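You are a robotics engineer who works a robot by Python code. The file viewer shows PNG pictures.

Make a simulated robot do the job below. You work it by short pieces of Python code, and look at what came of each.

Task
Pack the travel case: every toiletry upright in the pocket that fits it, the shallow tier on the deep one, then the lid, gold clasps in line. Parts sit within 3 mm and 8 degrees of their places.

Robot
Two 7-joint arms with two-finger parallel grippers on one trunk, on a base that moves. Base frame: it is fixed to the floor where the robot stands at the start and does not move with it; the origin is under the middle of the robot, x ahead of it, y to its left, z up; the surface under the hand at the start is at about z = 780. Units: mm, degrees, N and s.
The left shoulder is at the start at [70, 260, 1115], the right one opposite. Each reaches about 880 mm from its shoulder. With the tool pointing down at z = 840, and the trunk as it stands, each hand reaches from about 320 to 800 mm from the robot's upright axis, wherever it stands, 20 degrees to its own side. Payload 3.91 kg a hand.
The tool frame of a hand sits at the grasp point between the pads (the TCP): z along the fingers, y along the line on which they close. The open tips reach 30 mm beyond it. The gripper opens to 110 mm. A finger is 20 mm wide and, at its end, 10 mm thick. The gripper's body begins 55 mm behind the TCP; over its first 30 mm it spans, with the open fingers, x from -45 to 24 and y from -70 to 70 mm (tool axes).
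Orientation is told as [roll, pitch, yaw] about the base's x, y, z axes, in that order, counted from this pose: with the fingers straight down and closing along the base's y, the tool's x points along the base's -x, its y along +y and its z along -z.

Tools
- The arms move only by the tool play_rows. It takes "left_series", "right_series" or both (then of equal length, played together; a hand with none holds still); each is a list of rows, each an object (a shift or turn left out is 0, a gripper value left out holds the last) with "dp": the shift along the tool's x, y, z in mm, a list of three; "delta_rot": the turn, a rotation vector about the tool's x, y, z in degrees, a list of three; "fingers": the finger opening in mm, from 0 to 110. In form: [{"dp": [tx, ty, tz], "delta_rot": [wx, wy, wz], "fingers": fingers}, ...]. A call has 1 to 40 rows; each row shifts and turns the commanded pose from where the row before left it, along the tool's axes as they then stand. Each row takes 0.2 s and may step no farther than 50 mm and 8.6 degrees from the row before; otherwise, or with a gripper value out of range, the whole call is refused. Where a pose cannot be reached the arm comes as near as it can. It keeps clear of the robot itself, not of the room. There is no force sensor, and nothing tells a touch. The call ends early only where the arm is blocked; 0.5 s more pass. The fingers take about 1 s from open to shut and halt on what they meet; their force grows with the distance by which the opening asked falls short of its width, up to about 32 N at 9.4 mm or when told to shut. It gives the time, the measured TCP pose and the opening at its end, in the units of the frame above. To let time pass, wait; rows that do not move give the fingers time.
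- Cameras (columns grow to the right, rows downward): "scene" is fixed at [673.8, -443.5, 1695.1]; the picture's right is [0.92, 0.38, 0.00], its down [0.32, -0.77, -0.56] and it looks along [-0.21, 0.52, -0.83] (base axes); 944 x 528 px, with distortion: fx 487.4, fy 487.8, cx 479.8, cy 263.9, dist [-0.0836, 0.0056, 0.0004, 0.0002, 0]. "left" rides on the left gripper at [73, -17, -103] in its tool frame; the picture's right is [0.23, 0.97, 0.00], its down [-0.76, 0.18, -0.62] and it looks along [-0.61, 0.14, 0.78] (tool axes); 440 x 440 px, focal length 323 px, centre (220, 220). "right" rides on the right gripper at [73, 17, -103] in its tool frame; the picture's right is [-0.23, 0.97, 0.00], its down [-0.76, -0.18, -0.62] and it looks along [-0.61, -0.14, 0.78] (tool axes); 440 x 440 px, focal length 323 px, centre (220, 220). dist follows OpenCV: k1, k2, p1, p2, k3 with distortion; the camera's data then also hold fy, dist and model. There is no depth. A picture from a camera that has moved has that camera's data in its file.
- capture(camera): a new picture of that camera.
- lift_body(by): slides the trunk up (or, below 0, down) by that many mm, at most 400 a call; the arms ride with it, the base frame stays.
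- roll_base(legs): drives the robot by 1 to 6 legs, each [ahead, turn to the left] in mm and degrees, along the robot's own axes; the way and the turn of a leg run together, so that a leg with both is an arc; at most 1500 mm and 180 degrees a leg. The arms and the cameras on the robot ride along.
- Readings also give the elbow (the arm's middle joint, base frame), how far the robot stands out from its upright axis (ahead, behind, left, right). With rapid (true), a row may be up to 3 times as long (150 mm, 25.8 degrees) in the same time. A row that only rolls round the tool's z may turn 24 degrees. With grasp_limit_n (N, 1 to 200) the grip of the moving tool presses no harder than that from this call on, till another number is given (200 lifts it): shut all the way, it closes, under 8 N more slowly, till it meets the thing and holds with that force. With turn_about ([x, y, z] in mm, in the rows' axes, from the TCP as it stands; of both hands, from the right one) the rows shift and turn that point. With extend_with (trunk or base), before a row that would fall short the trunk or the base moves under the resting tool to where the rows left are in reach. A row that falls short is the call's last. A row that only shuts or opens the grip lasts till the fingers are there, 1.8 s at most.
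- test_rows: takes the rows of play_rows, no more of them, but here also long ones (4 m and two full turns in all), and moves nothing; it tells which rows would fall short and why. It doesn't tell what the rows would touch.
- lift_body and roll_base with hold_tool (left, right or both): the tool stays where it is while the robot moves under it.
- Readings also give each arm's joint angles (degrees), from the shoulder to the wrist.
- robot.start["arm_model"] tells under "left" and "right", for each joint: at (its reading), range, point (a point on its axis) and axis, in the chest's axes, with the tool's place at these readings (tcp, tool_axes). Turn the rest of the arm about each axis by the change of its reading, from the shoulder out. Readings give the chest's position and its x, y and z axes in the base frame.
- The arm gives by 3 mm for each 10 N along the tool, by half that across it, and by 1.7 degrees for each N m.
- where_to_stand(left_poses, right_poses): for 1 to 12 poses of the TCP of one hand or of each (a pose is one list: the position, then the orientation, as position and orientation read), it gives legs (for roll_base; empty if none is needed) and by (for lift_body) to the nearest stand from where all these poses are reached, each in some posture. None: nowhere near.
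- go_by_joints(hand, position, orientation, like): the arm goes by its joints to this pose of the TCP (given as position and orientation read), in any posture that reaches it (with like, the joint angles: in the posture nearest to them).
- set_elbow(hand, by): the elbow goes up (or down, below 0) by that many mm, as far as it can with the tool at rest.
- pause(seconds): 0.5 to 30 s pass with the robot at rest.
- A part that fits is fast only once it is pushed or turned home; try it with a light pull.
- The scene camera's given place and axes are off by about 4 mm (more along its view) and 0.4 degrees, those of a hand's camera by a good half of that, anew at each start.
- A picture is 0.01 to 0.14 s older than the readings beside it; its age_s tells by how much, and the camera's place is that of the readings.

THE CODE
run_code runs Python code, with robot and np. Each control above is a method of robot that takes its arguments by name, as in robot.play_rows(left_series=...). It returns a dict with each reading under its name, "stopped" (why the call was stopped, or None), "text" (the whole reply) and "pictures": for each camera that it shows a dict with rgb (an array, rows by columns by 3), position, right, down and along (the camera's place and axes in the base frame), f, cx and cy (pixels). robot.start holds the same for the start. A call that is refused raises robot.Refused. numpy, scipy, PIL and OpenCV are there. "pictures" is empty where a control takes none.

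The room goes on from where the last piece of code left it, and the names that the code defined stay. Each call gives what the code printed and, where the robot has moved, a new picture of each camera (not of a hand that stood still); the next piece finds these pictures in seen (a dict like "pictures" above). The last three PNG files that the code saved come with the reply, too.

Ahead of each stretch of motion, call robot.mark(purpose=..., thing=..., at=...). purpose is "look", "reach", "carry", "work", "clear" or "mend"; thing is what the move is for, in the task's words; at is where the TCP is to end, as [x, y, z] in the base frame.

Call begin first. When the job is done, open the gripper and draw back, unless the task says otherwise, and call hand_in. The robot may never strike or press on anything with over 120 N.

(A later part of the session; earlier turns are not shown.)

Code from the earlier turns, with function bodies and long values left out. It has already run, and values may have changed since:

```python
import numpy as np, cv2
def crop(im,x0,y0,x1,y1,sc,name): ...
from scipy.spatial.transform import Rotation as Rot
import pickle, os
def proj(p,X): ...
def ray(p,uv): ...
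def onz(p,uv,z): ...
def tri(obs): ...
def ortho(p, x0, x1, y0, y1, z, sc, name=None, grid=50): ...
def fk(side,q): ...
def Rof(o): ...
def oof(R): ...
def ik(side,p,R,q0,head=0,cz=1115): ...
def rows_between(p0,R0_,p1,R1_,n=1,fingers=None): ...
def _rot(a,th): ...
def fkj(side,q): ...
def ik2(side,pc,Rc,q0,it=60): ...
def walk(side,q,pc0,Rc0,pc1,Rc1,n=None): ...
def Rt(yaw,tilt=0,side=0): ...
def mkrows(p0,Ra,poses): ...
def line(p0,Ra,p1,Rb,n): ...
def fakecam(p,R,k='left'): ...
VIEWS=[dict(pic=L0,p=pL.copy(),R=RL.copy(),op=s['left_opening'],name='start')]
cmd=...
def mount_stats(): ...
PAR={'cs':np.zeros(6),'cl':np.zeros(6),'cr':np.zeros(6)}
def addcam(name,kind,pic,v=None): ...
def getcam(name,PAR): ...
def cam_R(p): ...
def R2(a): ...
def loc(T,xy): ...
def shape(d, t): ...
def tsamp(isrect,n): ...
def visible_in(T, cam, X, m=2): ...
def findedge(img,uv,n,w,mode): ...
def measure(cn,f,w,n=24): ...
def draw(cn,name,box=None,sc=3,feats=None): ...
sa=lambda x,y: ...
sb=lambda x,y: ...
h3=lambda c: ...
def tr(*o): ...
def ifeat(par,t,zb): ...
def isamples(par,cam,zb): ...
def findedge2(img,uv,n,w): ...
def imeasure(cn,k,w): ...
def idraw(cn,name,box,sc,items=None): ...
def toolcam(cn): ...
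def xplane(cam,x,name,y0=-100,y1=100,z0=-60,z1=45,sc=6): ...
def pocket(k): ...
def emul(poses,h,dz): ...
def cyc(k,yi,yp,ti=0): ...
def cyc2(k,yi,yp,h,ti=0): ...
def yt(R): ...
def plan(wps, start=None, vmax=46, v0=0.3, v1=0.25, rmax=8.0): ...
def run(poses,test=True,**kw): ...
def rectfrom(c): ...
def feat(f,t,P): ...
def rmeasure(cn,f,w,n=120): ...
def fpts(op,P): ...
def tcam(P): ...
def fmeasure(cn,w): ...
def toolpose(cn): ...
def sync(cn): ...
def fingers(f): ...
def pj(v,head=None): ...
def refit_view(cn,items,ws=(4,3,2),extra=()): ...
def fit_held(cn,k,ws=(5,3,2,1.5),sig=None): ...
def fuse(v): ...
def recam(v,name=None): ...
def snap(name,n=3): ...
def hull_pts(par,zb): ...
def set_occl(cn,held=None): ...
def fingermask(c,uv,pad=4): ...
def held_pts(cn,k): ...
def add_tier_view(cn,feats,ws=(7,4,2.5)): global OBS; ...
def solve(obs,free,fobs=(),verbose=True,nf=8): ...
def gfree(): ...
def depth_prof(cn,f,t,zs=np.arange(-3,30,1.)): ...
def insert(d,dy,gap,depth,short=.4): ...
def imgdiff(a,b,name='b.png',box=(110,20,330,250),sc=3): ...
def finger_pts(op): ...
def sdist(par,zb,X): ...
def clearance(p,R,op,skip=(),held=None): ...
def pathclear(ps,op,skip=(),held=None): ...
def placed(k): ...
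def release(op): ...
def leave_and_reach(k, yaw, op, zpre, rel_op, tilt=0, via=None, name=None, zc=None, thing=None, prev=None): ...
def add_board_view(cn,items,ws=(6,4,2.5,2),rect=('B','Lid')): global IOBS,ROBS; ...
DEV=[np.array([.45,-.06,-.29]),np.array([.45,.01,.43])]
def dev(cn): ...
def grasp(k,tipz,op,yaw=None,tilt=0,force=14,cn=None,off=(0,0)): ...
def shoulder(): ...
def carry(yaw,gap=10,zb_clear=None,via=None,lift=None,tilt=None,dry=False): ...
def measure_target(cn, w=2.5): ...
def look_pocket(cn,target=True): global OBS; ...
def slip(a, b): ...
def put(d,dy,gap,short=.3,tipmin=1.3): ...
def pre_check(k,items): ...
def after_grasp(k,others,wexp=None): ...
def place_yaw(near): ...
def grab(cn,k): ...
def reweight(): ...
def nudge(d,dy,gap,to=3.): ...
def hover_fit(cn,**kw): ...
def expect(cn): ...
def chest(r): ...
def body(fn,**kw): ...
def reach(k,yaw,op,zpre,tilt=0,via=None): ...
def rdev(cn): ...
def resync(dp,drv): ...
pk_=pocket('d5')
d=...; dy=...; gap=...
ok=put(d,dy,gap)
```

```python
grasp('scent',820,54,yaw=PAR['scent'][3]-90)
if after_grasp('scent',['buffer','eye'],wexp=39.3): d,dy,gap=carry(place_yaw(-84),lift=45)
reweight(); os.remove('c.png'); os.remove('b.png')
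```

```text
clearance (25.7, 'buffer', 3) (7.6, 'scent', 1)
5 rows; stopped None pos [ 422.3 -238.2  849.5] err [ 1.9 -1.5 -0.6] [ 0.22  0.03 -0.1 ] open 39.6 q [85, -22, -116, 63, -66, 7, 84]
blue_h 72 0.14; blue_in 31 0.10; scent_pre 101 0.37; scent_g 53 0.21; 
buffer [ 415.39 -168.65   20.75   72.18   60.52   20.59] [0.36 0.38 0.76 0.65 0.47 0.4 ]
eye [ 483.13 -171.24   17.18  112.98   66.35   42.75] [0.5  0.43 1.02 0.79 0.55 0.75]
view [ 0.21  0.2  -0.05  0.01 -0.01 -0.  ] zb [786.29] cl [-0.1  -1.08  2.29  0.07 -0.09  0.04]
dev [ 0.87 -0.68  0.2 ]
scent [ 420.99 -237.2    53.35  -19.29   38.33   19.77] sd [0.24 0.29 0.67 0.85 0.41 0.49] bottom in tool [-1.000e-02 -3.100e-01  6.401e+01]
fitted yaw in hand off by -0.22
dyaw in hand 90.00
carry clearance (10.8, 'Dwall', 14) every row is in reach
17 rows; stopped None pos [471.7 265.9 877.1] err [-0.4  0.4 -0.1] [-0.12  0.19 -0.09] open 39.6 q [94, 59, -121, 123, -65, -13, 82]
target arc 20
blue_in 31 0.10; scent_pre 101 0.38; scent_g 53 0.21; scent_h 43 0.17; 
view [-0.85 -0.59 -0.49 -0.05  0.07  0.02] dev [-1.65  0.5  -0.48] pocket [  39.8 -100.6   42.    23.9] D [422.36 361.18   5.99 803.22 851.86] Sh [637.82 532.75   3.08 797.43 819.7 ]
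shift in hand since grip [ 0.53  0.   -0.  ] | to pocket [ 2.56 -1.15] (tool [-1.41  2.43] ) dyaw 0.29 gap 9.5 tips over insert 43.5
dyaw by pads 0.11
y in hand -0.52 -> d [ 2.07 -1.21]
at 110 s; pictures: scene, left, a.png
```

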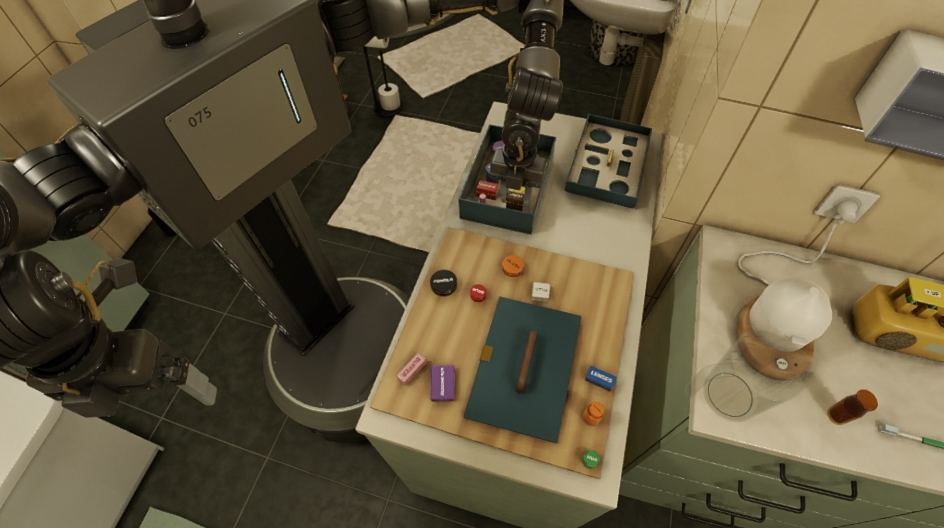

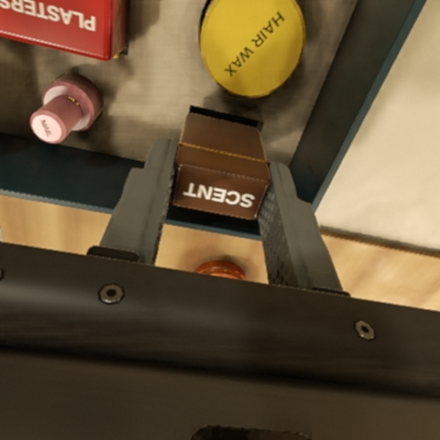

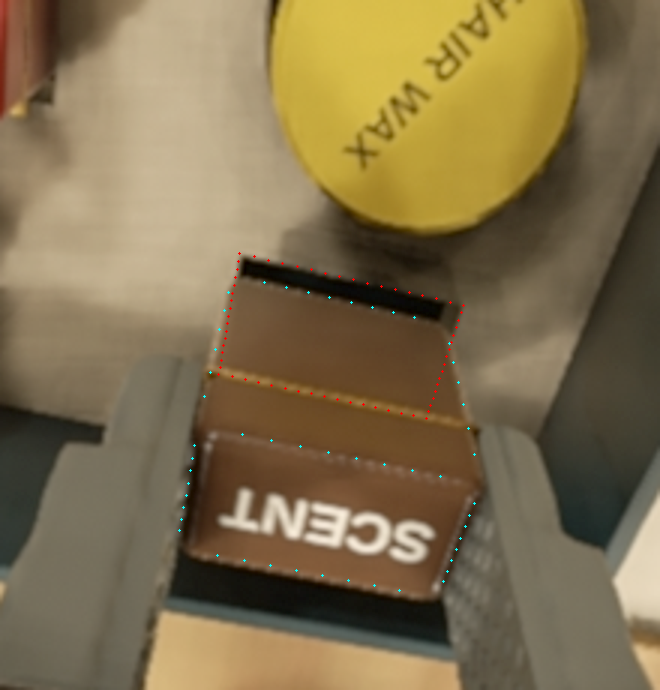

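```python
d,dy,gap=nudge(d+[0,.2],dy,gap); d=d+[0,.2]
ok=False
if np.linalg.norm(d)<1.3: ok=put(d,dy,gap)
os.remove('b.png')
```

```text
3 rows; stopped None pos [471.8 264.3 871.2] err [-1.1 -0.6  0.7] [-0.23  0.28 -0.24] open 39.6 q [93, 59, -121, 122, -64, -14, 82]
scent_pre 101 0.38; scent_g 53 0.30; scent_h 43 0.15; scent_h2 30 0.16; 
view [ 0.   -0.03 -0.26 -0.01  0.01 -0.01] dev [-0.5  -0.15  0.13] pocket [  39.8 -100.6   42.    23.9] D [422.37 361.18   6.   803.24 851.73] Sh [637.85 532.84   3.08 797.4  819.52]
shift in hand since grip [ 0.51 -0.26  0.  ] | to pocket [0.89 0.2 ] (tool [0.1  0.91] ) dyaw 0.32 gap 3.4 tips over insert 37.4
dyaw by pads 0.02
y in hand -0.77 -> d [0.16 0.12]
short of floor 0.3
6 rows; stopped None pos [472.  266.2 848.9] err [-0.5  1.  -2.7] [-0.01  0.1   0.26] open 39.6 q [90, 58, -121, 120, -62, -16, 80]
in: bottom vs pocket [ -1.45  -0.27 -16.76] dev [-1.04 -0.07 -1.09] slip px [1. 0. 0.] opening 39.6
at 113 s; pictures: scene, left, a.png, c.png
```

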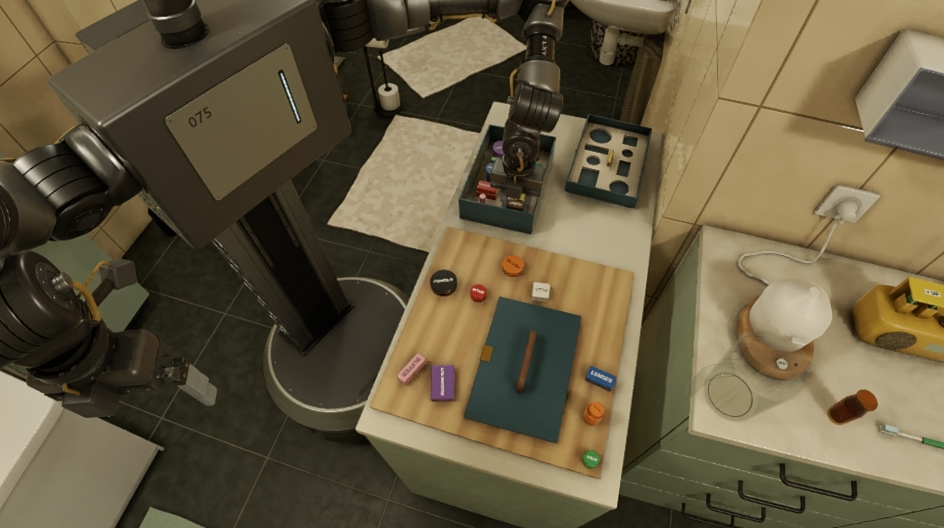

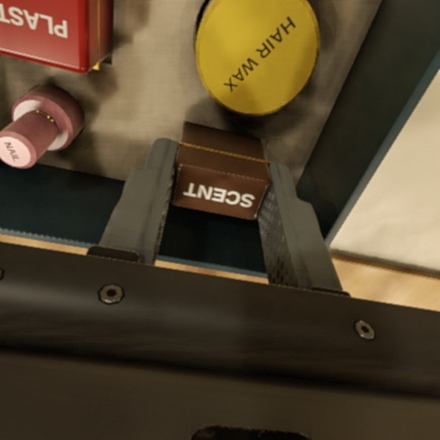

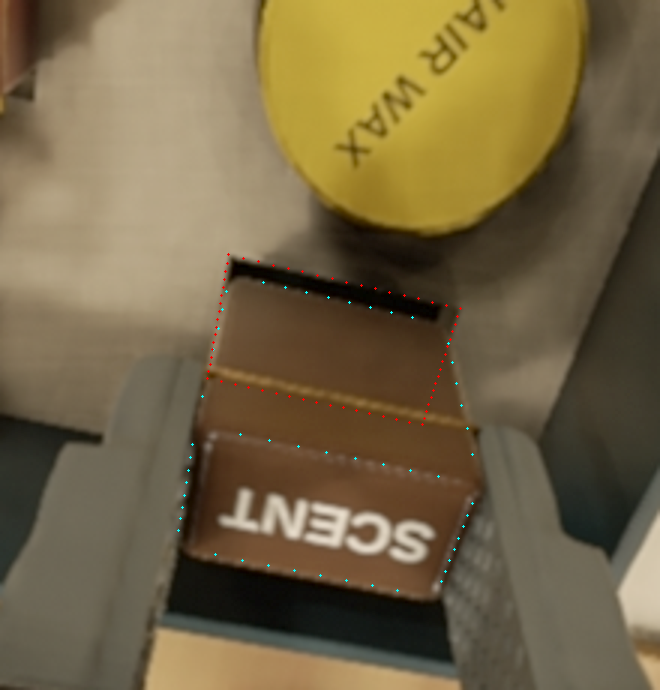

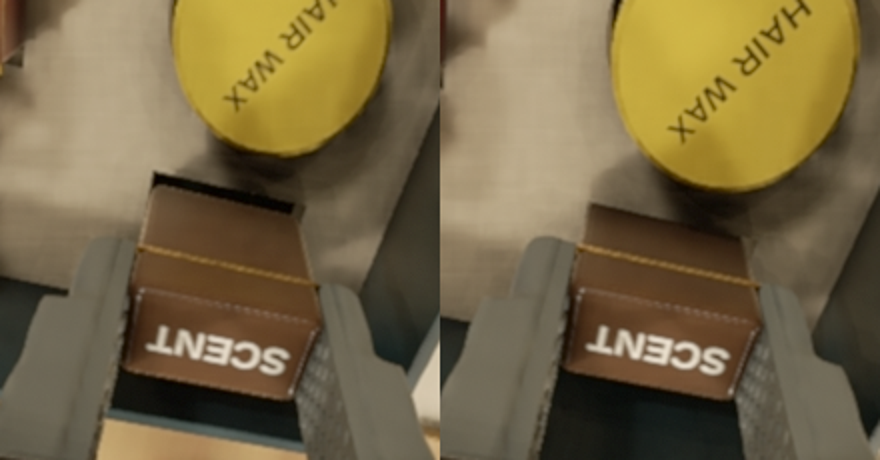

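```python
a=PAR['buffer']; print(clearance(np.r_[a[:2],826],Rt(a[3]-180),33,['buffer']))
leave_and_reach('buffer',a[3]-180,33,858,46); pre_check('buffer',['buffer','eye']); reweight()
R=Rt(-177); pk_=pocket('s3'); c=cmd[0]
print(robot.test_rows(left_series=mkrows(cmd[0],cmd[1],[([c[0],c[1],826],cmd[1],None),([c[0],c[1],903],cmd[1],None),([*pk_[:2],903],R,None),([*pk_[:2],829],R,None)]))['text'])
```

```text
[(13.3, 'eye'), (94.6, 'lid'), (136.2, 'lidh')]
path clearance (10.0, 'Dwall', 1) own (3.5, 'scent*', 1)
1 rows; stopped None pos [472.2 266.  848.6] err [-0.3  0.8 -3. ] [0.08 0.21 0.26] open 49.3 q [90, 58, -121, 120, -62, -15, 80]
14 rows; stopped None pos [ 416.8 -168.4  857.9] err [ 1.3  0.2 -0.1] [-0.25 -0.13  0.05] open 33.2 q [87, -10, -113, 85, -67, -1, 93]
scent_h 43 0.16; scent_h2 30 0.16; scent_in 13 0.13; buffer_pre 105 0.28; 
buffer [ 415.45 -168.73   20.69   72.49   60.36   20.84] [0.32 0.36 0.63 0.55 0.41 0.4 ]
eye [ 482.54 -171.41   17.46  113.08   66.24   42.2 ] [0.43 0.4  0.85 0.61 0.45 0.48]
view [ 0.19  0.11 -0.49  0.02 -0.02  0.02] zb [786.34] cl [-0.09 -1.07  2.07  0.08 -0.08  0.05]
moved [-0.  -0.1 -0.1  0.2 -0.1  0.2]
every row is in reach
at 117 s; pictures: scene, left, a.png
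```

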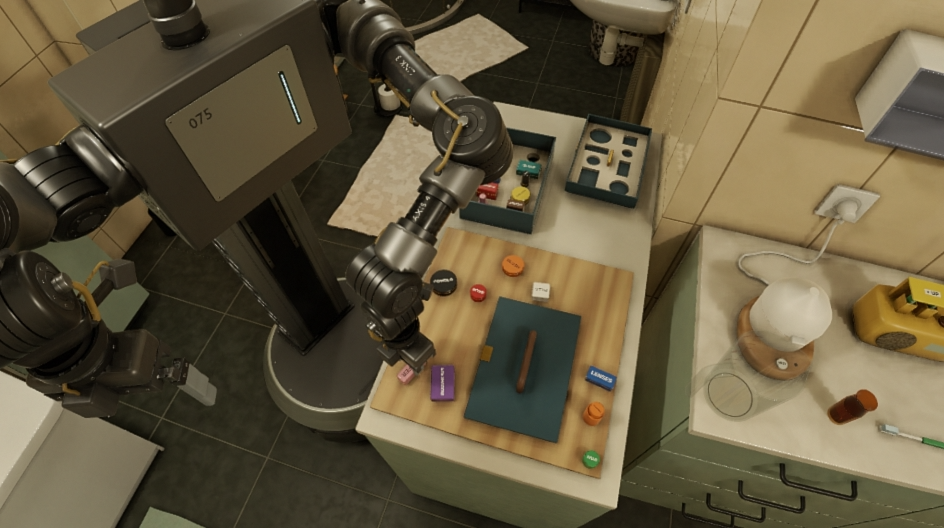

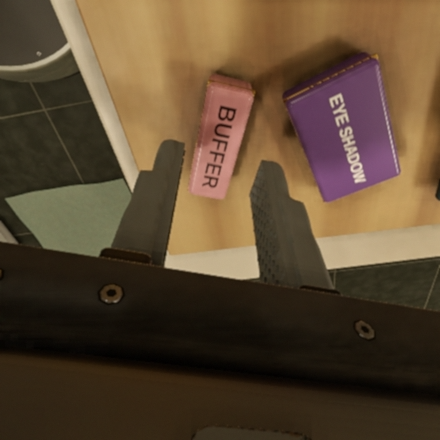

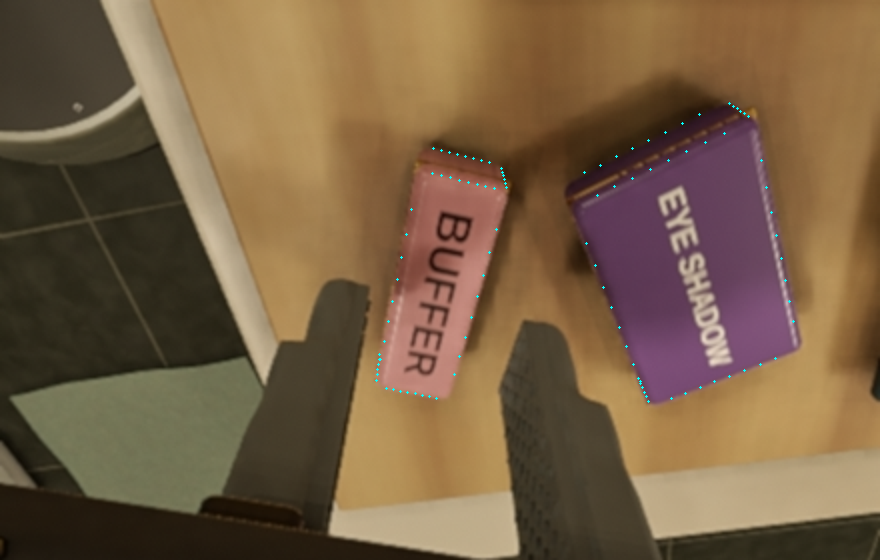

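```python
grasp('buffer',796.6,33,yaw=PAR['buffer'][3]-180)
if after_grasp('buffer',['eye']): d,dy,gap=carry(place_yaw(-177),gap=9,zb_clear=864,lift=45)
reweight(); os.remove('c.png')
```

```text
clearance (13.4, 'eye', 2) (5.7, 'buffer', 2)
5 rows; stopped None pos [ 415.9 -169.1  827.5] err [ 0.9 -0.3  1. ] [-0.29  0.09  0.31] open 21.0 q [84, -11, -116, 82, -65, -2, 92]
scent_h2 30 0.16; scent_in 13 0.13; buffer_pre 105 0.33; buffer_g 53 0.28; 
eye [ 482.38 -171.46   17.5   113.21   66.06   42.43] [0.41 0.38 0.72 0.53 0.41 0.43]
view [-0.2   0.28 -0.65  0.01 -0.    0.02] zb [786.28] cl [-0.11 -1.06  2.04  0.07 -0.09  0.06]
dev [0.15 0.11 0.98]
buffer [ 414.88 -168.4    20.28   72.61   60.41   21.17] sd [0.55 0.32 0.48 1.26 0.38 0.54] bottom in tool [ 0.33 -0.34 41.24]
fitted yaw in hand off by -0.10
dyaw in hand 180.00
carry clearance (4.4, 'Shandle', 20) every row is in reach
22 rows; stopped None pos [594.5 559.9 847. ] err [-1.  -0.2 -0.8] [-0.2  -0.01  0.31] open 21.0 q [91, 69, -129, 62, -56, 17, -73]
target arc 19
scent_in 13 0.11; buffer_pre 105 0.32; buffer_g 53 0.27; buffer_h 108 0.12; 
view [-0.03  0.39 -0.03  0.01 -0.02  0.03] dev [-1.05  0.12 -0.01] pocket [-39.8  29.7  64.   24.2] D [422.44 361.23   6.02 803.27 851.87] Sh [637.84 532.89   3.13 797.26 819.5 ]
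shift in hand since grip [ 0.16 -0.13 -0.  ] | to pocket [ 1.55 -0.25] (tool [1.53 0.34] ) dyaw -0.06 gap 9.3 tips over insert 20.5
dyaw by pads -0.27
y in hand -0.39 -> d [1.53 0.12]
at 124 s; pictures: scene, left, b.png, a.png
```

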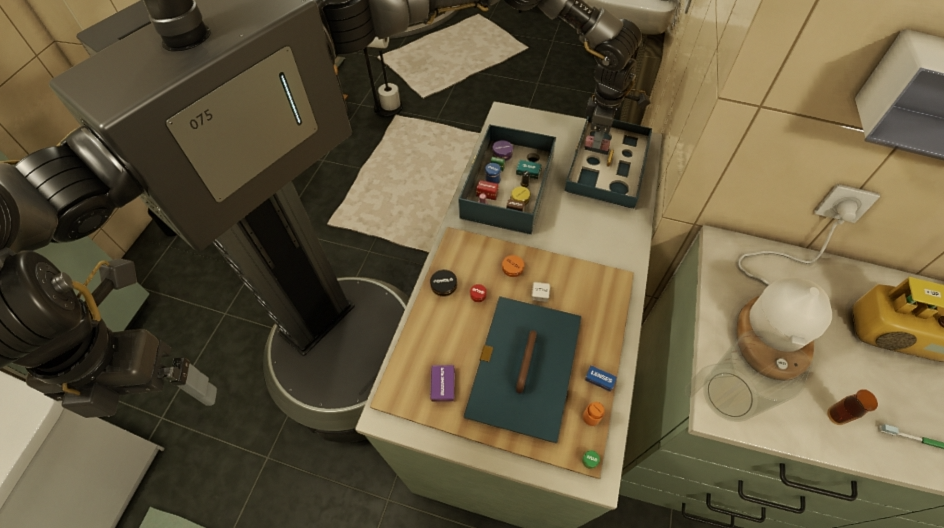

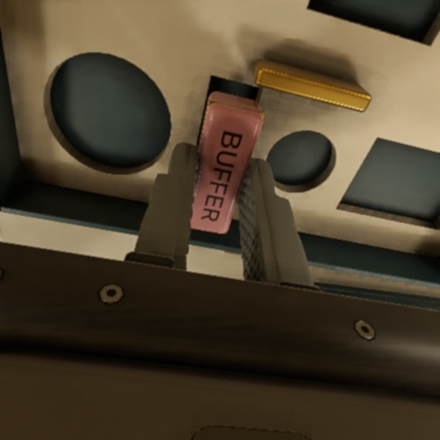

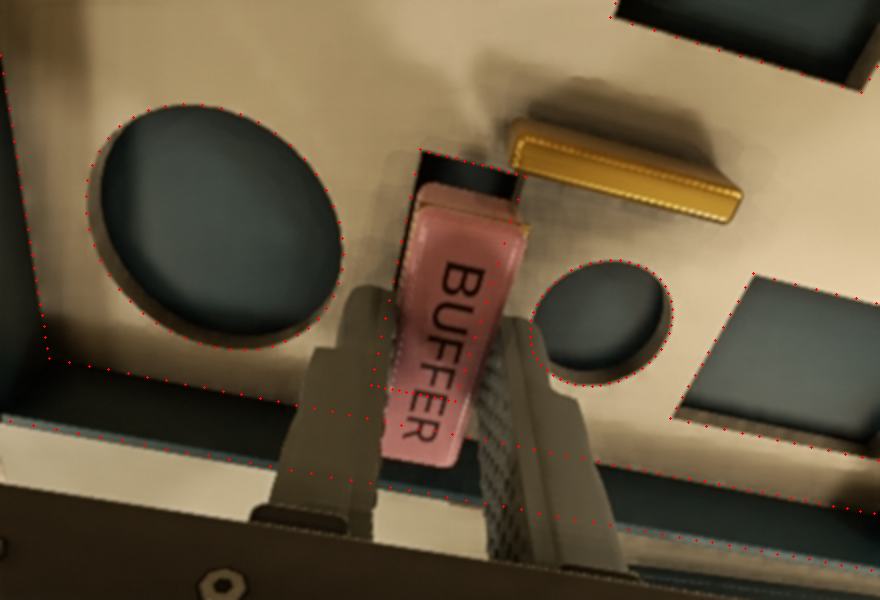

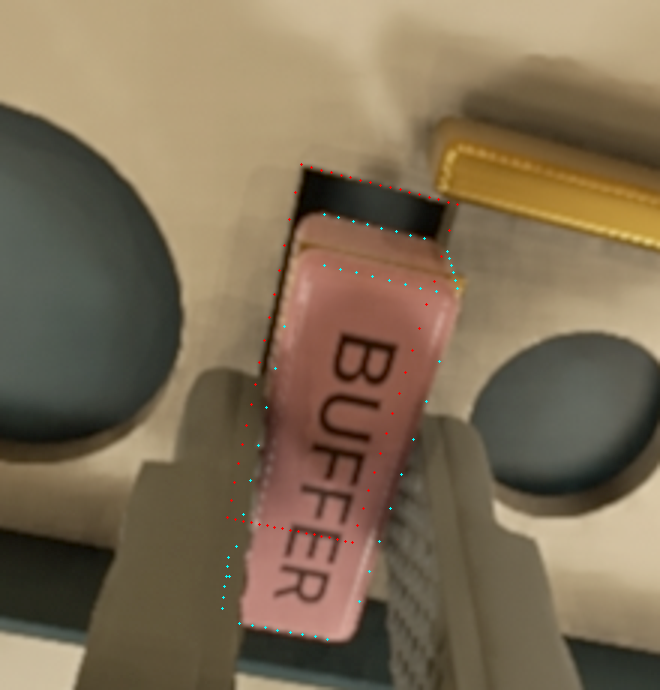

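```python
ok=put(d,dy,gap)
a=PAR['eye']; print(clearance(np.r_[a[:2],826],Rt(a[3]-360),56,['eye']))
if ok:
    leave_and_reach('eye',a[3]-360,56,855,28,zc=897); pre_check('eye',['eye']); reweight()
    pk_=pocket('s7'); c=cmd[0]
    for y in(-267,): print(robot.test_rows(left_series=mkrows(cmd[0],cmd[1],[([c[0],c[1],826],cmd[1],None),([c[0],c[1],903],cmd[1],None),([*pk_[:2],903],Rt(y),None),([*pk_[:2],829],Rt(y),None)]))['text'])
```

```text
short of floor 0.3
4 rows; stopped None pos [595.7 560.7 830.4] err [-0.5  0.3 -0.5] [-0.2  -0.01  0.03] open 21.0 q [84, 68, -122, 59, -56, 17, -75]
in: bottom vs pocket [-1.11  0.66 -8.11] dev [-1.16  0.42 -0.48] slip px [0.99 0.   0.  ] opening 21.0
[(17.9, 'lid'), (76.6, 'lidh'), (155.4, 'balm')]
path clearance (15.2, 'Dwall', 7) own (3.3, 'buffer*', 0)
1 rows; stopped None pos [595.8 560.9 830.2] err [-0.4  0.5 -0.7] [-0.2  -0.01  0.03] open 28.1 q [84, 68, -122, 59, -56, 17, -75]
21 rows; stopped None pos [ 482.7 -173.4  854.5] err [ 0.3 -1.9 -0.5] [-0.28 -0.12  0.19] open 56.3 q [86, -9, -113, 70, -67, 4, -60]
buffer_g 53 0.36; buffer_h 108 0.11; buffer_in 68 0.10; eye_pre 56 0.28; 
eye [ 482.64 -171.04   17.59  113.35   65.93   42.41] [0.31 0.29 0.46 0.51 0.36 0.39]
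view [ 0.65 -0.61 -0.18 -0.05 -0.04  0.  ] zb [786.49] cl [-0.07 -1.03  1.97  0.07 -0.08  0.06]
moved [ 0.3  0.4  0.1  0.1 -0.1 -0. ]
every row is in reach
at 131 s; pictures: scene, left, c.png, a.png
```

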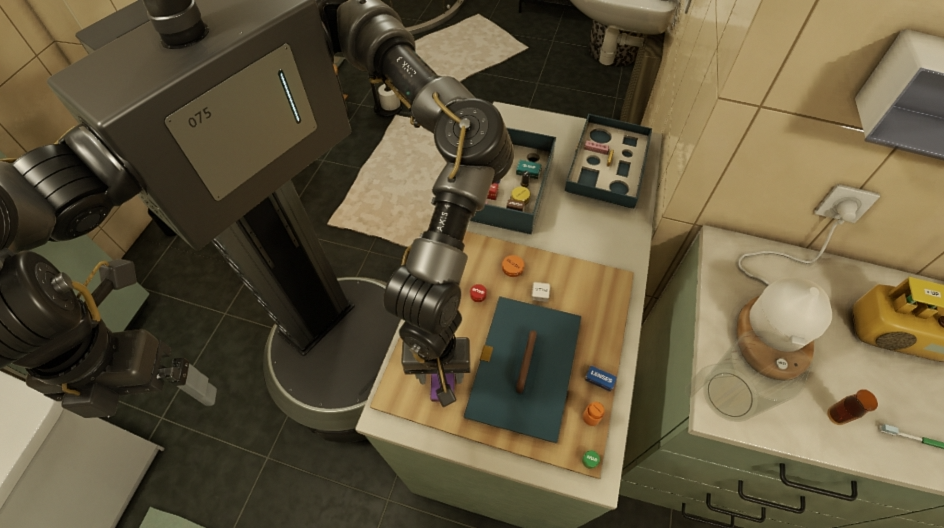

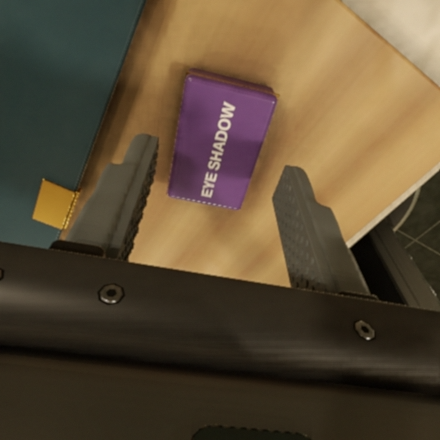

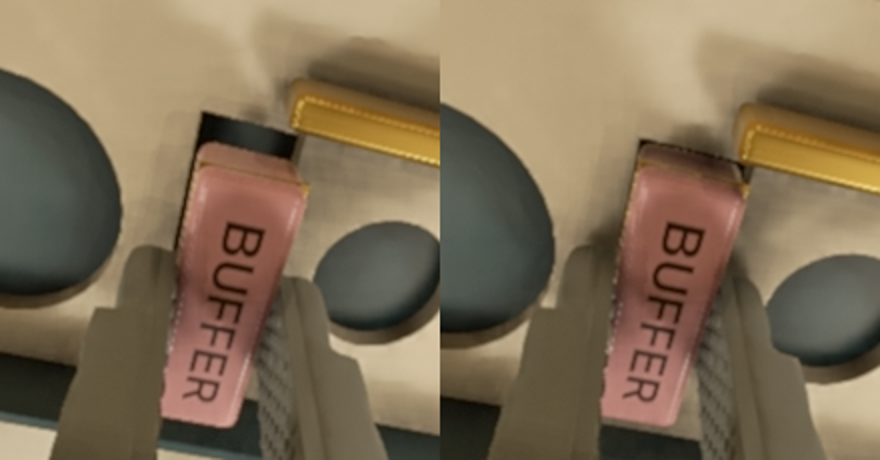

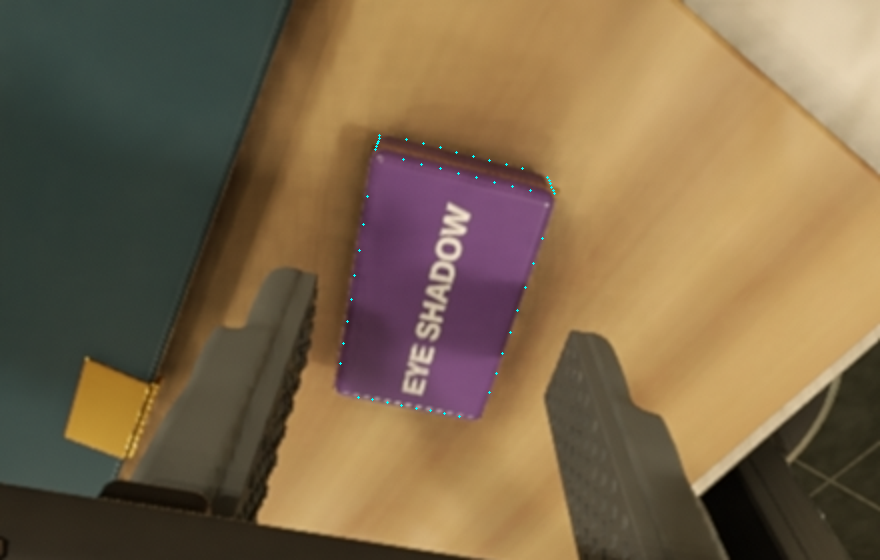

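```python
def fitG(names,apply=True):
    A=[];b=[]; vs=[v for v in VIEWS if v['name'] in names]; c=np.mean([v['cmd'][0] for v in vs],0)
    for v in vs:
        p,R=toolpose(v['name']); r=v['cmd'][0]-c; K=np.array([[0,r[2],-r[1]],[-r[2],0,r[0]],[r[1],-r[0],0]])
        A+=list(np.c_[np.eye(3),K]/.6); b+=list((p-v['cmd'][0])/.6)
        A+=list(np.c_[np.zeros((3,3)),np.eye(3)]/.003); b+=list(Rot.from_matrix(R@v['cmd'][1].T).as_rotvec()/.003)
    x=np.linalg.lstsq(np.array(A),np.array(b),rcond=None)[0]; res=(np.array(b)-np.array(A)@x).reshape(-1,6)[:,:3]*.6
    print('G t',x[:3].round(2),'w',np.degrees(x[3:]).round(3),'res sd',res.std(0).round(2))
    if apply:
        M=Rot.from_rotvec(x[3:]).as_matrix(); f=lambda q:[c+x[:3]+M@(q[0]-c),M@q[1]]
        cmd[:]=f(cmd)
        for v in vs: v['cmd']=f(v['cmd'])
        DEV[:]=[np.array([0,0,-.2])]*4
names=[v['name'] for v in VIEWS]; PH=names[names.index('lip_in'):]; fitG(PH)
grasp('eye',796.3,56,yaw=PAR['eye'][3]-360)
if after_grasp('eye',[]): d,dy,gap=carry(place_yaw(-267),gap=9,zb_clear=864,lift=45)
reweight(); os.remove('c.png'); os.remove('b.png')
```

```text
G t [-0.15 -0.03 -0.03] w [-0.054 -0.013  0.078] res sd [0.6  0.47 0.45]
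clearance (17.6, 'lid', 2) (6.7, 'eye', 1)
4 rows; stopped None pos [ 483.2 -170.2  825.6] err [ 0.6  0.4 -1. ] [-0.22  0.01  0.15] open 43.6 q [83, -10, -115, 67, -65, 3, -61]
buffer_h 108 0.10; buffer_in 68 0.10; eye_pre 56 0.42; eye_g 5 0.06; 
view [ 0.09 -0.22 -0.14 -0.02 -0.01  0.  ] zb [786.56] cl [-0.08 -1.03  1.95  0.07 -0.08  0.06]
dev [ 0.48  0.02 -0.44]
eye [ 483.54 -170.93   17.56  113.53   66.02   42.47] sd [0.28 0.24 0.47 0.49 0.38 0.37] bottom in tool [ 0.37 -0.3  39.63]
fitted yaw in hand off by 0.08
dyaw in hand 360.00
carry clearance (11.6, 'Shwall', 19) every row is in reach
20 rows; stopped None pos [601.  452.3 846.2] err [-0.9  1.2 -0.1] [ 0.01 -0.1   0.06] open 43.1 q [91, 65, -124, 78, -58, 7, -147]
target arc 21
buffer_in 68 0.10; eye_pre 56 0.44; eye_g 5 0.06; eye_h 79 0.12; 
view [ 0.1   0.45  0.23  0.03 -0.   -0.01] dev [-0.91  1.03 -0.24] pocket [-39.8 -80.1  46.4  70. ] D [422.51 361.23   6.   803.35 851.98] Sh [637.85 532.78   3.04 797.31 820.03]
shift in hand since grip [ 0.13 -0.53  0.  ] | to pocket [ 0.51 -1.06] (tool [ 1.09 -0.46] ) dyaw 0.17 gap 9.1 tips over insert 18.7
dyaw by pads -0.03
y in hand -0.87 -> d [ 1.34 -1.02]
at 137 s; pictures: scene, left, a.png
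```

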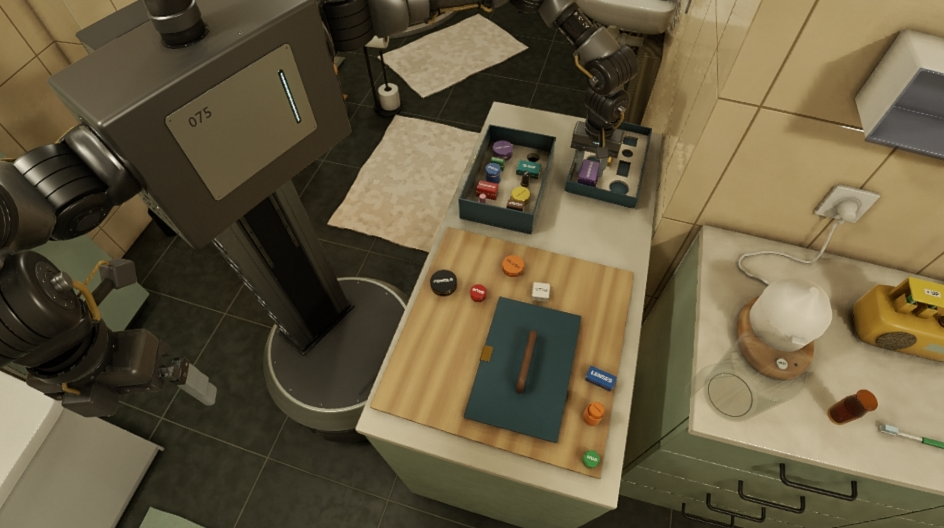

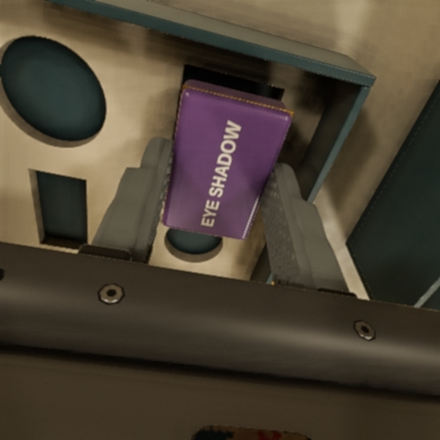

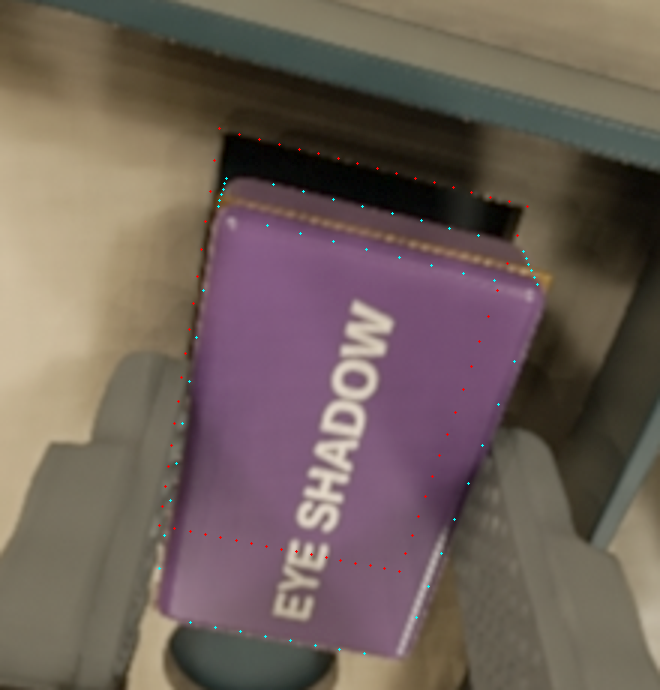

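```python
def expect(cn): return .55*dev(cn)+.45*np.mean(DEV[-6:],0)
ok=put(np.array([1.1,-1.03]),dy,gap)
placed('eye'); pk_=pocket('s1')
for y in(-132,-177,-222,-87): print(y,clearance(np.r_[pk_[:2],829],Rt(y),66,['powder']))
if ok:
    leave_and_reach('powder',-200,72,855,50,zc=897); pre_check('powder',['powder','balm']); reweight()
    c=cmd[0]
    for y in(-132,-222): print(robot.test_rows(left_series=mkrows(cmd[0],cmd[1],[([c[0],c[1],826],cmd[1],None),([c[0],c[1],903],cmd[1],None),([*pk_[:2],903],Rt(y),None),([*pk_[:2],829],Rt(y),None)]))['text'])
```

```text
short of floor 0.3
4 rows; stopped None pos [602.8 451.2 828.9] err [ 0.3  0.6 -0.6] [ 0.01 -0.1   0.04] open 43.1 q [88, 64, -124, 76, -55, 7, -146]
in: bottom vs pocket [ 0.01 -0.66 -8.02] dev [-0.49 -0.18 -0.57] slip px [1. 0. 0.] opening 43.1
-132 [(6.3, 'Shwall'), (6.9, 'buffer*'), (21.1, 'Shandle')]
-177 [(0.7, 'Shwall'), (1.4, 'buffer*'), (27.2, 'Shandle')]
-222 [(6.3, 'Shwall'), (7.0, 'buffer*'), (57.9, 'Shandle')]
-87 [(1.0, 'Shwall'), (34.5, 'buffer*'), (49.7, 'Shandle')]
path clearance (8.9, 'Shwall', 0) own (3.6, 'eye*', 0)
1 rows; stopped None pos [602.7 451.1 828.9] err [ 0.2  0.5 -0.6] [ 0.01 -0.1  -0.06] open 50.6 q [88, 64, -124, 76, -55, 7, -146]
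15 rows; stopped None pos [392.2  33.2 855. ] err [ 0.1 -0.7  0. ] [ 0.03 -0.22  0.2 ] open 72.2 q [87, 16, -118, 123, -67, -17, 10]
eye_g 5 0.07; eye_h 79 0.12; eye_in 47 0.07; powder_pre 63 0.28; 
powder [392.04  34.58  17.06  56.82  57.52] [0.35 0.38 0.66 0.47 0.37]
balm [471.23  38.3   18.69  33.15  32.86] [0.52 0.58 0.99 0.83 0.83]
view [ 0.48 -0.5   0.05 -0.04 -0.03  0.02] zb [786.56] cl [-0.03 -1.03  1.92  0.07 -0.08  0.05]
moved [-0.   0.6 -0.1  0.5  0.3]
every row is in reach
every row is in reach
at 143 s; pictures: scene, left, c.png, a.png
```

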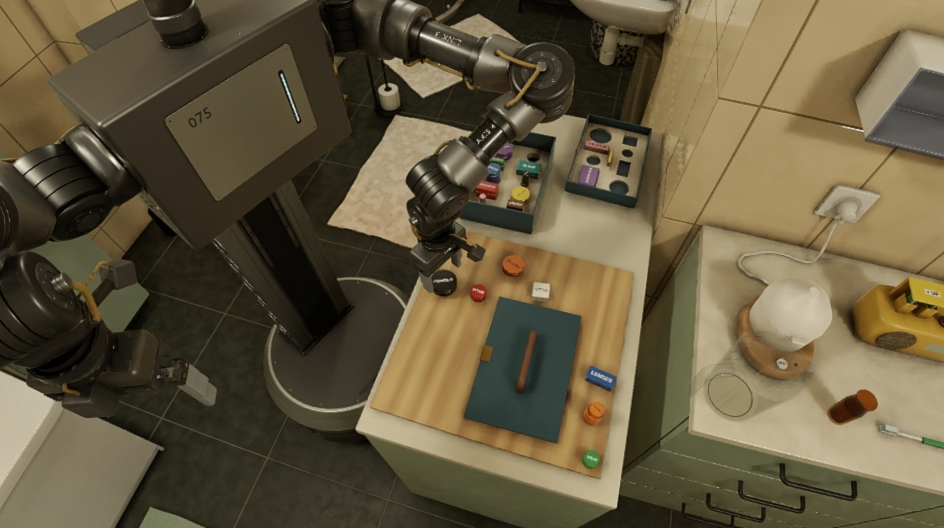

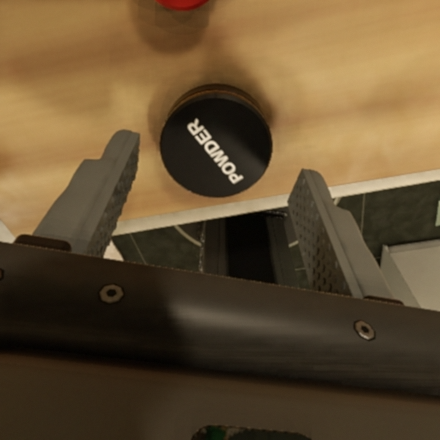

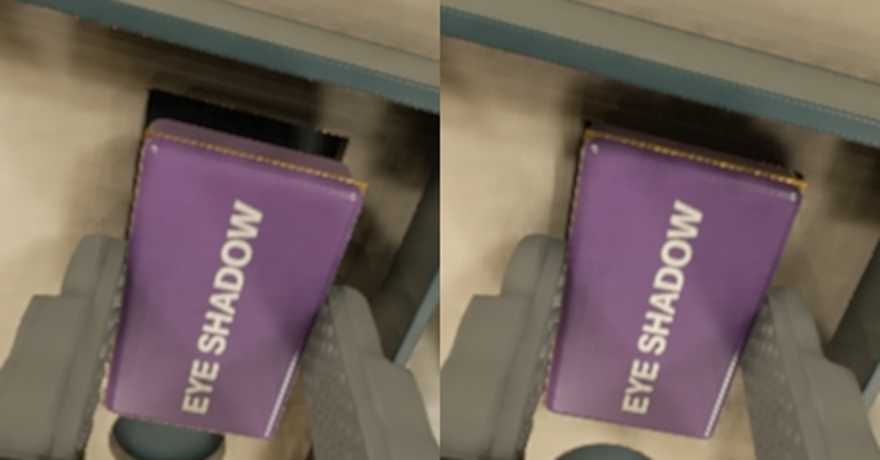

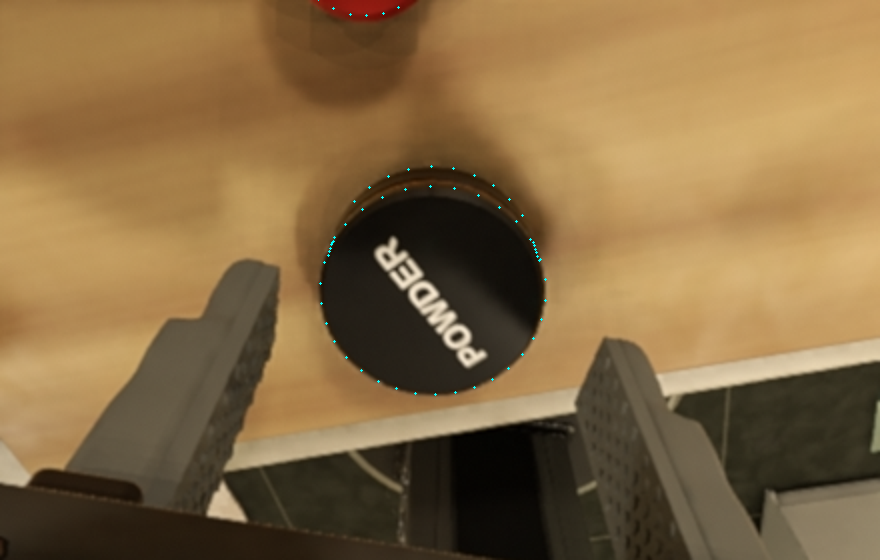

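```python
grasp('powder',796.3,72)
if after_grasp('powder',['balm']): d,dy,gap=carry(-222,gap=9,zb_clear=865,lift=45)
reweight(); os.remove('c.png'); os.remove('b.png')
```

```text
clearance (47.2, 'balm', 1) (6.8, 'powder', 1)
4 rows; stopped None pos [391.5  34.5 826.9] err [-0.3 -0.6  0.1] [-0.01 -0.32  0.3 ] open 56.8 q [84, 16, -119, 120, -66, -20, 6]
eye_h 79 0.12; eye_in 47 0.07; powder_pre 63 0.34; powder_g 8 0.06; 
balm [471.21  38.28  18.68  33.15  32.86] [0.52 0.58 0.99 0.83 0.83]
view [-0.05 -0.35  0.01 -0.02  0.    0.01] zb [786.6] cl [-0.04 -1.04  1.91  0.07 -0.08  0.06]
dev [ 0.27 -0.31 -0.25]
powder [391.85  34.94  17.15  56.85  57.61] sd [0.3  0.15 0.53 0.49 0.3 ] bottom in tool [-0.37 -0.   39.9 ]
dyaw in hand 0.00
carry clearance (9.7, 'Shwall', 18) every row is in reach
19 rows; stopped None pos [592.5 615.2 846. ] err [-1.6  0.  -0.6] [-0.13 -0.15  0.3 ] open 56.8 q [82, 66, -123, 44, -57, 25, -129]
target arc 24
eye_in 47 0.07; powder_pre 63 0.38; powder_g 8 0.05; powder_h 75 0.09; 
view [ 0.41 -0.62  0.13 -0.04 -0.03  0.06] dev [-0.38 -0.12 -0.81] pocket [-39.6  84.8  60.1] D [422.54 361.28   6.01 803.43 852.19] Sh [637.89 532.86   3.   797.46 821.03]
shift in hand since grip [ 0.17 -0.03  0.  ] | to pocket [0.2 0.3] (tool [-0.05 -0.35] ) dyaw 0.00 gap 8.5 tips over insert 18.4
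y in hand -0.07 -> d [0.23 0.33]
at 149 s; pictures: scene, left, a.png
```

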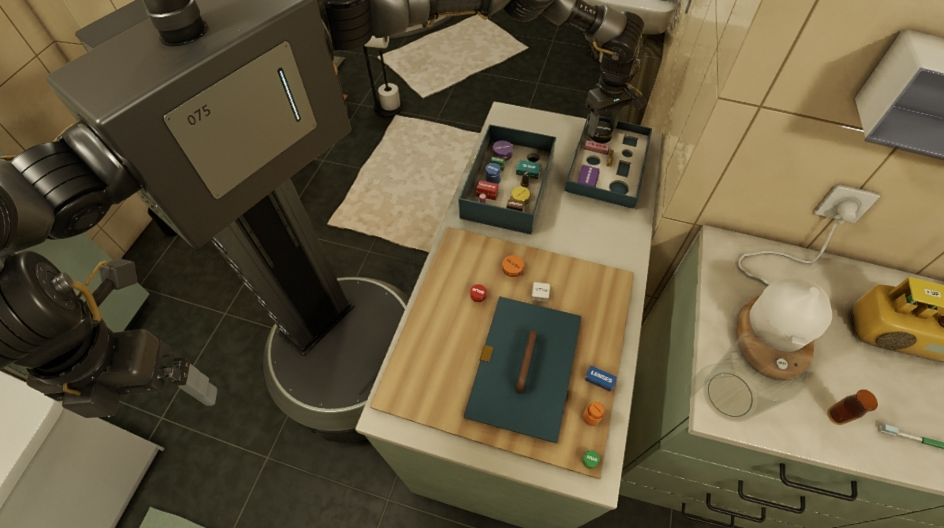

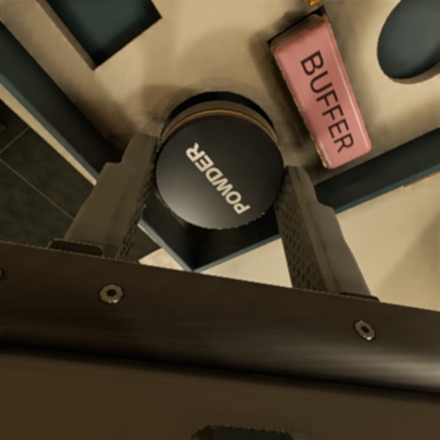

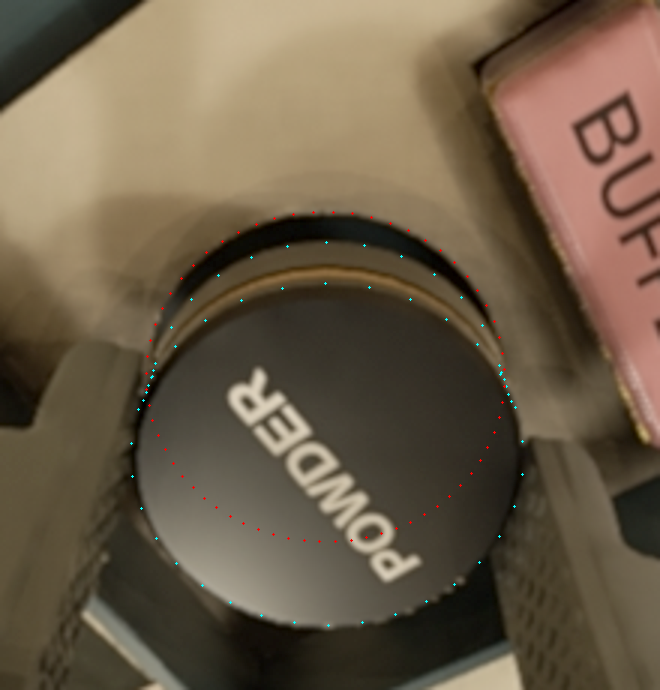

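```python
ok=put(d,dy,gap)
placed('powder'); pk_=pocket('s5')
for y in(-87,-115,-132,-177,-222,-240,-255): print(y,clearance(np.r_[pk_[:2],829],Rt(y),42,['balm']))
if ok:
    leave_and_reach('balm',-215,48,856,63,zc=897); pre_check('balm',['balm','blush']); reweight()
```

```text
short of floor 0.3
4 rows; stopped None pos [594.  615.5 830.8] err [-0.2 -0.   0.5] [-0.13 -0.15  0.3 ] open 56.8 q [78, 65, -123, 42, -54, 27, -128]
in: bottom vs pocket [-0.35  0.18 -6.96] dev [-0.4  -0.03  0.15] slip px [1. 0. 0.] opening 56.8
-87 [(2.6, 'Shandle'), (10.3, 'Shwall'), (22.8, 'buffer*')]
-115 [(1.6, 'Shandle'), (9.4, 'buffer*'), (9.9, 'Shwall')]
-132 [(3.8, 'buffer*'), (4.5, 'eye*'), (5.9, 'Shandle')]
-177 [(1.8, 'buffer*'), (2.5, 'eye*'), (23.6, 'Shandle')]
-222 [(3.9, 'buffer*'), (4.5, 'eye*'), (4.6, 'Shandle')]
-240 [(1.5, 'Shandle'), (9.8, 'Shwall'), (9.9, 'buffer*')]
-255 [(1.2, 'Shandle'), (9.3, 'Shwall'), (16.7, 'buffer*')]
path clearance (7.3, 'Shwall', 0) own (2.5, 'powder*', 0)
1 rows; stopped None pos [594.  615.5 830.7] err [-0.2 -0.   0.4] [-0.13 -0.15  0.3 ] open 63.1 q [78, 65, -123, 42, -54, 27, -128]
18 rows; stopped None pos [471.9  40.3 855.4] err [ 0.7  2.  -0.6] [-0.02  0.14  0.  ] open 48.2 q [86, 23, -113, 110, -68, -12, -24]
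powder_g 8 0.04; powder_h 75 0.09; powder_in 45 0.13; balm_pre 103 0.47; 
balm [471.43  37.82  18.56  33.48  34.23] [0.38 0.36 0.8  0.55 0.44]
blush [516.71 130.78  17.31  45.51  47.14] [0.31 0.33 0.56 0.52 0.45]
view [-0.23  0.35  0.13  0.02  0.03  0.01] zb [786.62] cl [-0.03 -1.04  1.84  0.08 -0.08  0.08]
moved [ 0.2 -0.4 -0.1  0.3  1.4]
at 155 s; pictures: scene, left, c.png, a.png
```

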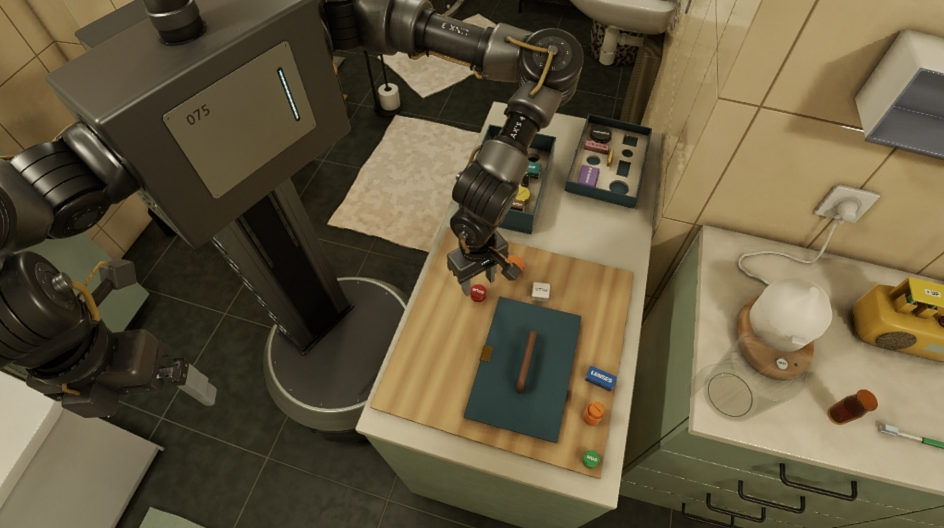

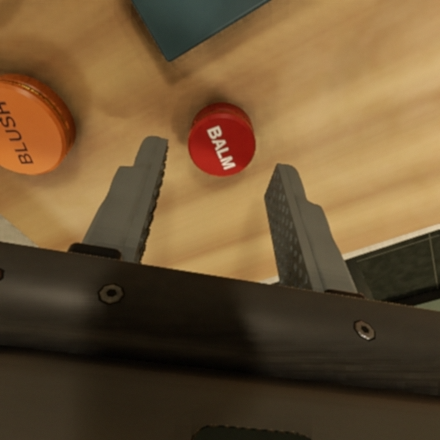

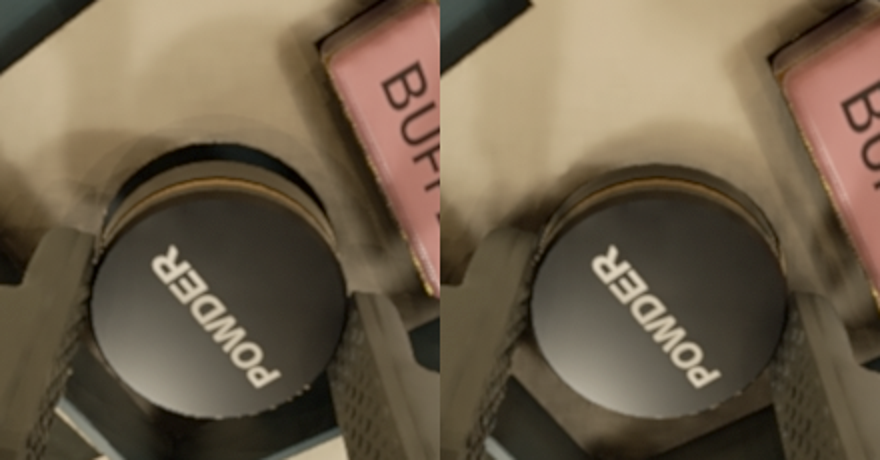

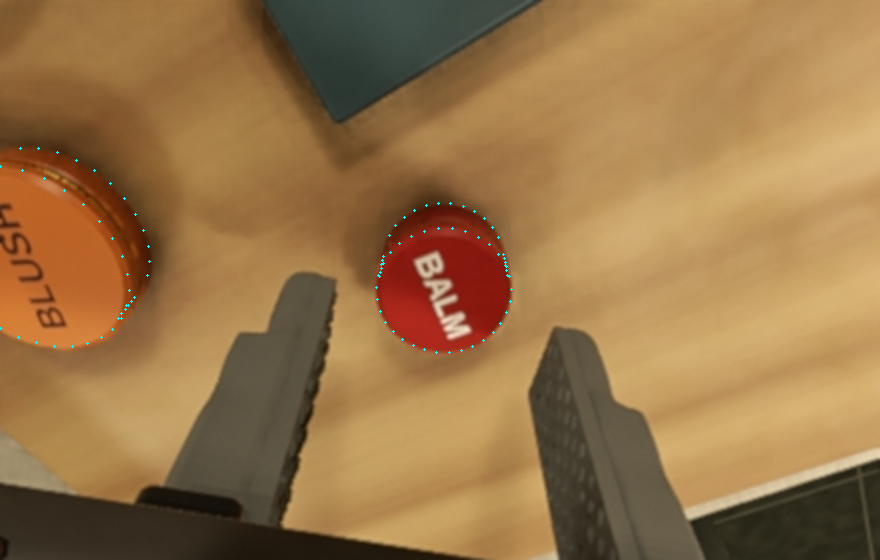

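```python
grasp('balm',796.5,48)
if after_grasp('balm',['blush']): d,dy,gap=carry(-226,gap=9,zb_clear=865,lift=45)
reweight(); os.remove('c.png'); os.remove('b.png')
```

```text
clearance (20.8, 'lid', 2) (6.5, 'balm', 1)
4 rows; stopped None pos [472.6  37.5 825.8] err [ 1.   0.3 -0.7] [0.06 0.08 0.1 ] open 33.9 q [83, 22, -114, 106, -66, -13, -26]
powder_h 75 0.09; powder_in 45 0.13; balm_pre 103 0.58; balm_g 38 0.70; 
blush [516.74 130.77  17.27  45.52  47.05] [0.31 0.33 0.56 0.53 0.46]
view [ 0.04  0.32 -0.08  0.02 -0.01 -0.01] zb [786.59] cl [-0.03 -1.03  1.83  0.08 -0.08  0.07]
dev [-0.02  0.6  -0.22]
balm [471.73  37.99  17.82  33.09  34.48] sd [0.32 0.24 0.57 0.57 0.27] bottom in tool [ 0.07 -0.24 39.72]
dyaw in hand 0.00
carry clearance (6.8, 'Shandle', 15) every row is in reach
17 rows; stopped None pos [598.  516.7 846.3] err [-0.9 -0.3 -0.1] [-0.07 -0.21  0.1 ] open 33.9 q [90, 68, -124, 69, -57, 12, -116]
target arc 27
powder_in 45 0.12; balm_pre 103 0.60; balm_g 38 0.71; balm_h 72 0.10; 
view [ 0.41 -0.3  -0.13 -0.02 -0.02  0.  ] dev [-0.48 -0.6  -0.27] pocket [-39.7 -13.6  37.3] D [422.53 361.28   6.02 803.41 852.41] Sh [637.94 532.85   2.96 797.47 821.41]
shift in hand since grip [0.17 0.36 0.  ] | to pocket [0.36 1.11] (tool [-0.55 -1.03] ) dyaw 0.00 gap 8.9 tips over insert 18.6
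y in hand 0.08 -> d [0.32 1.07]
at 161 s; pictures: scene, left, a.png
```

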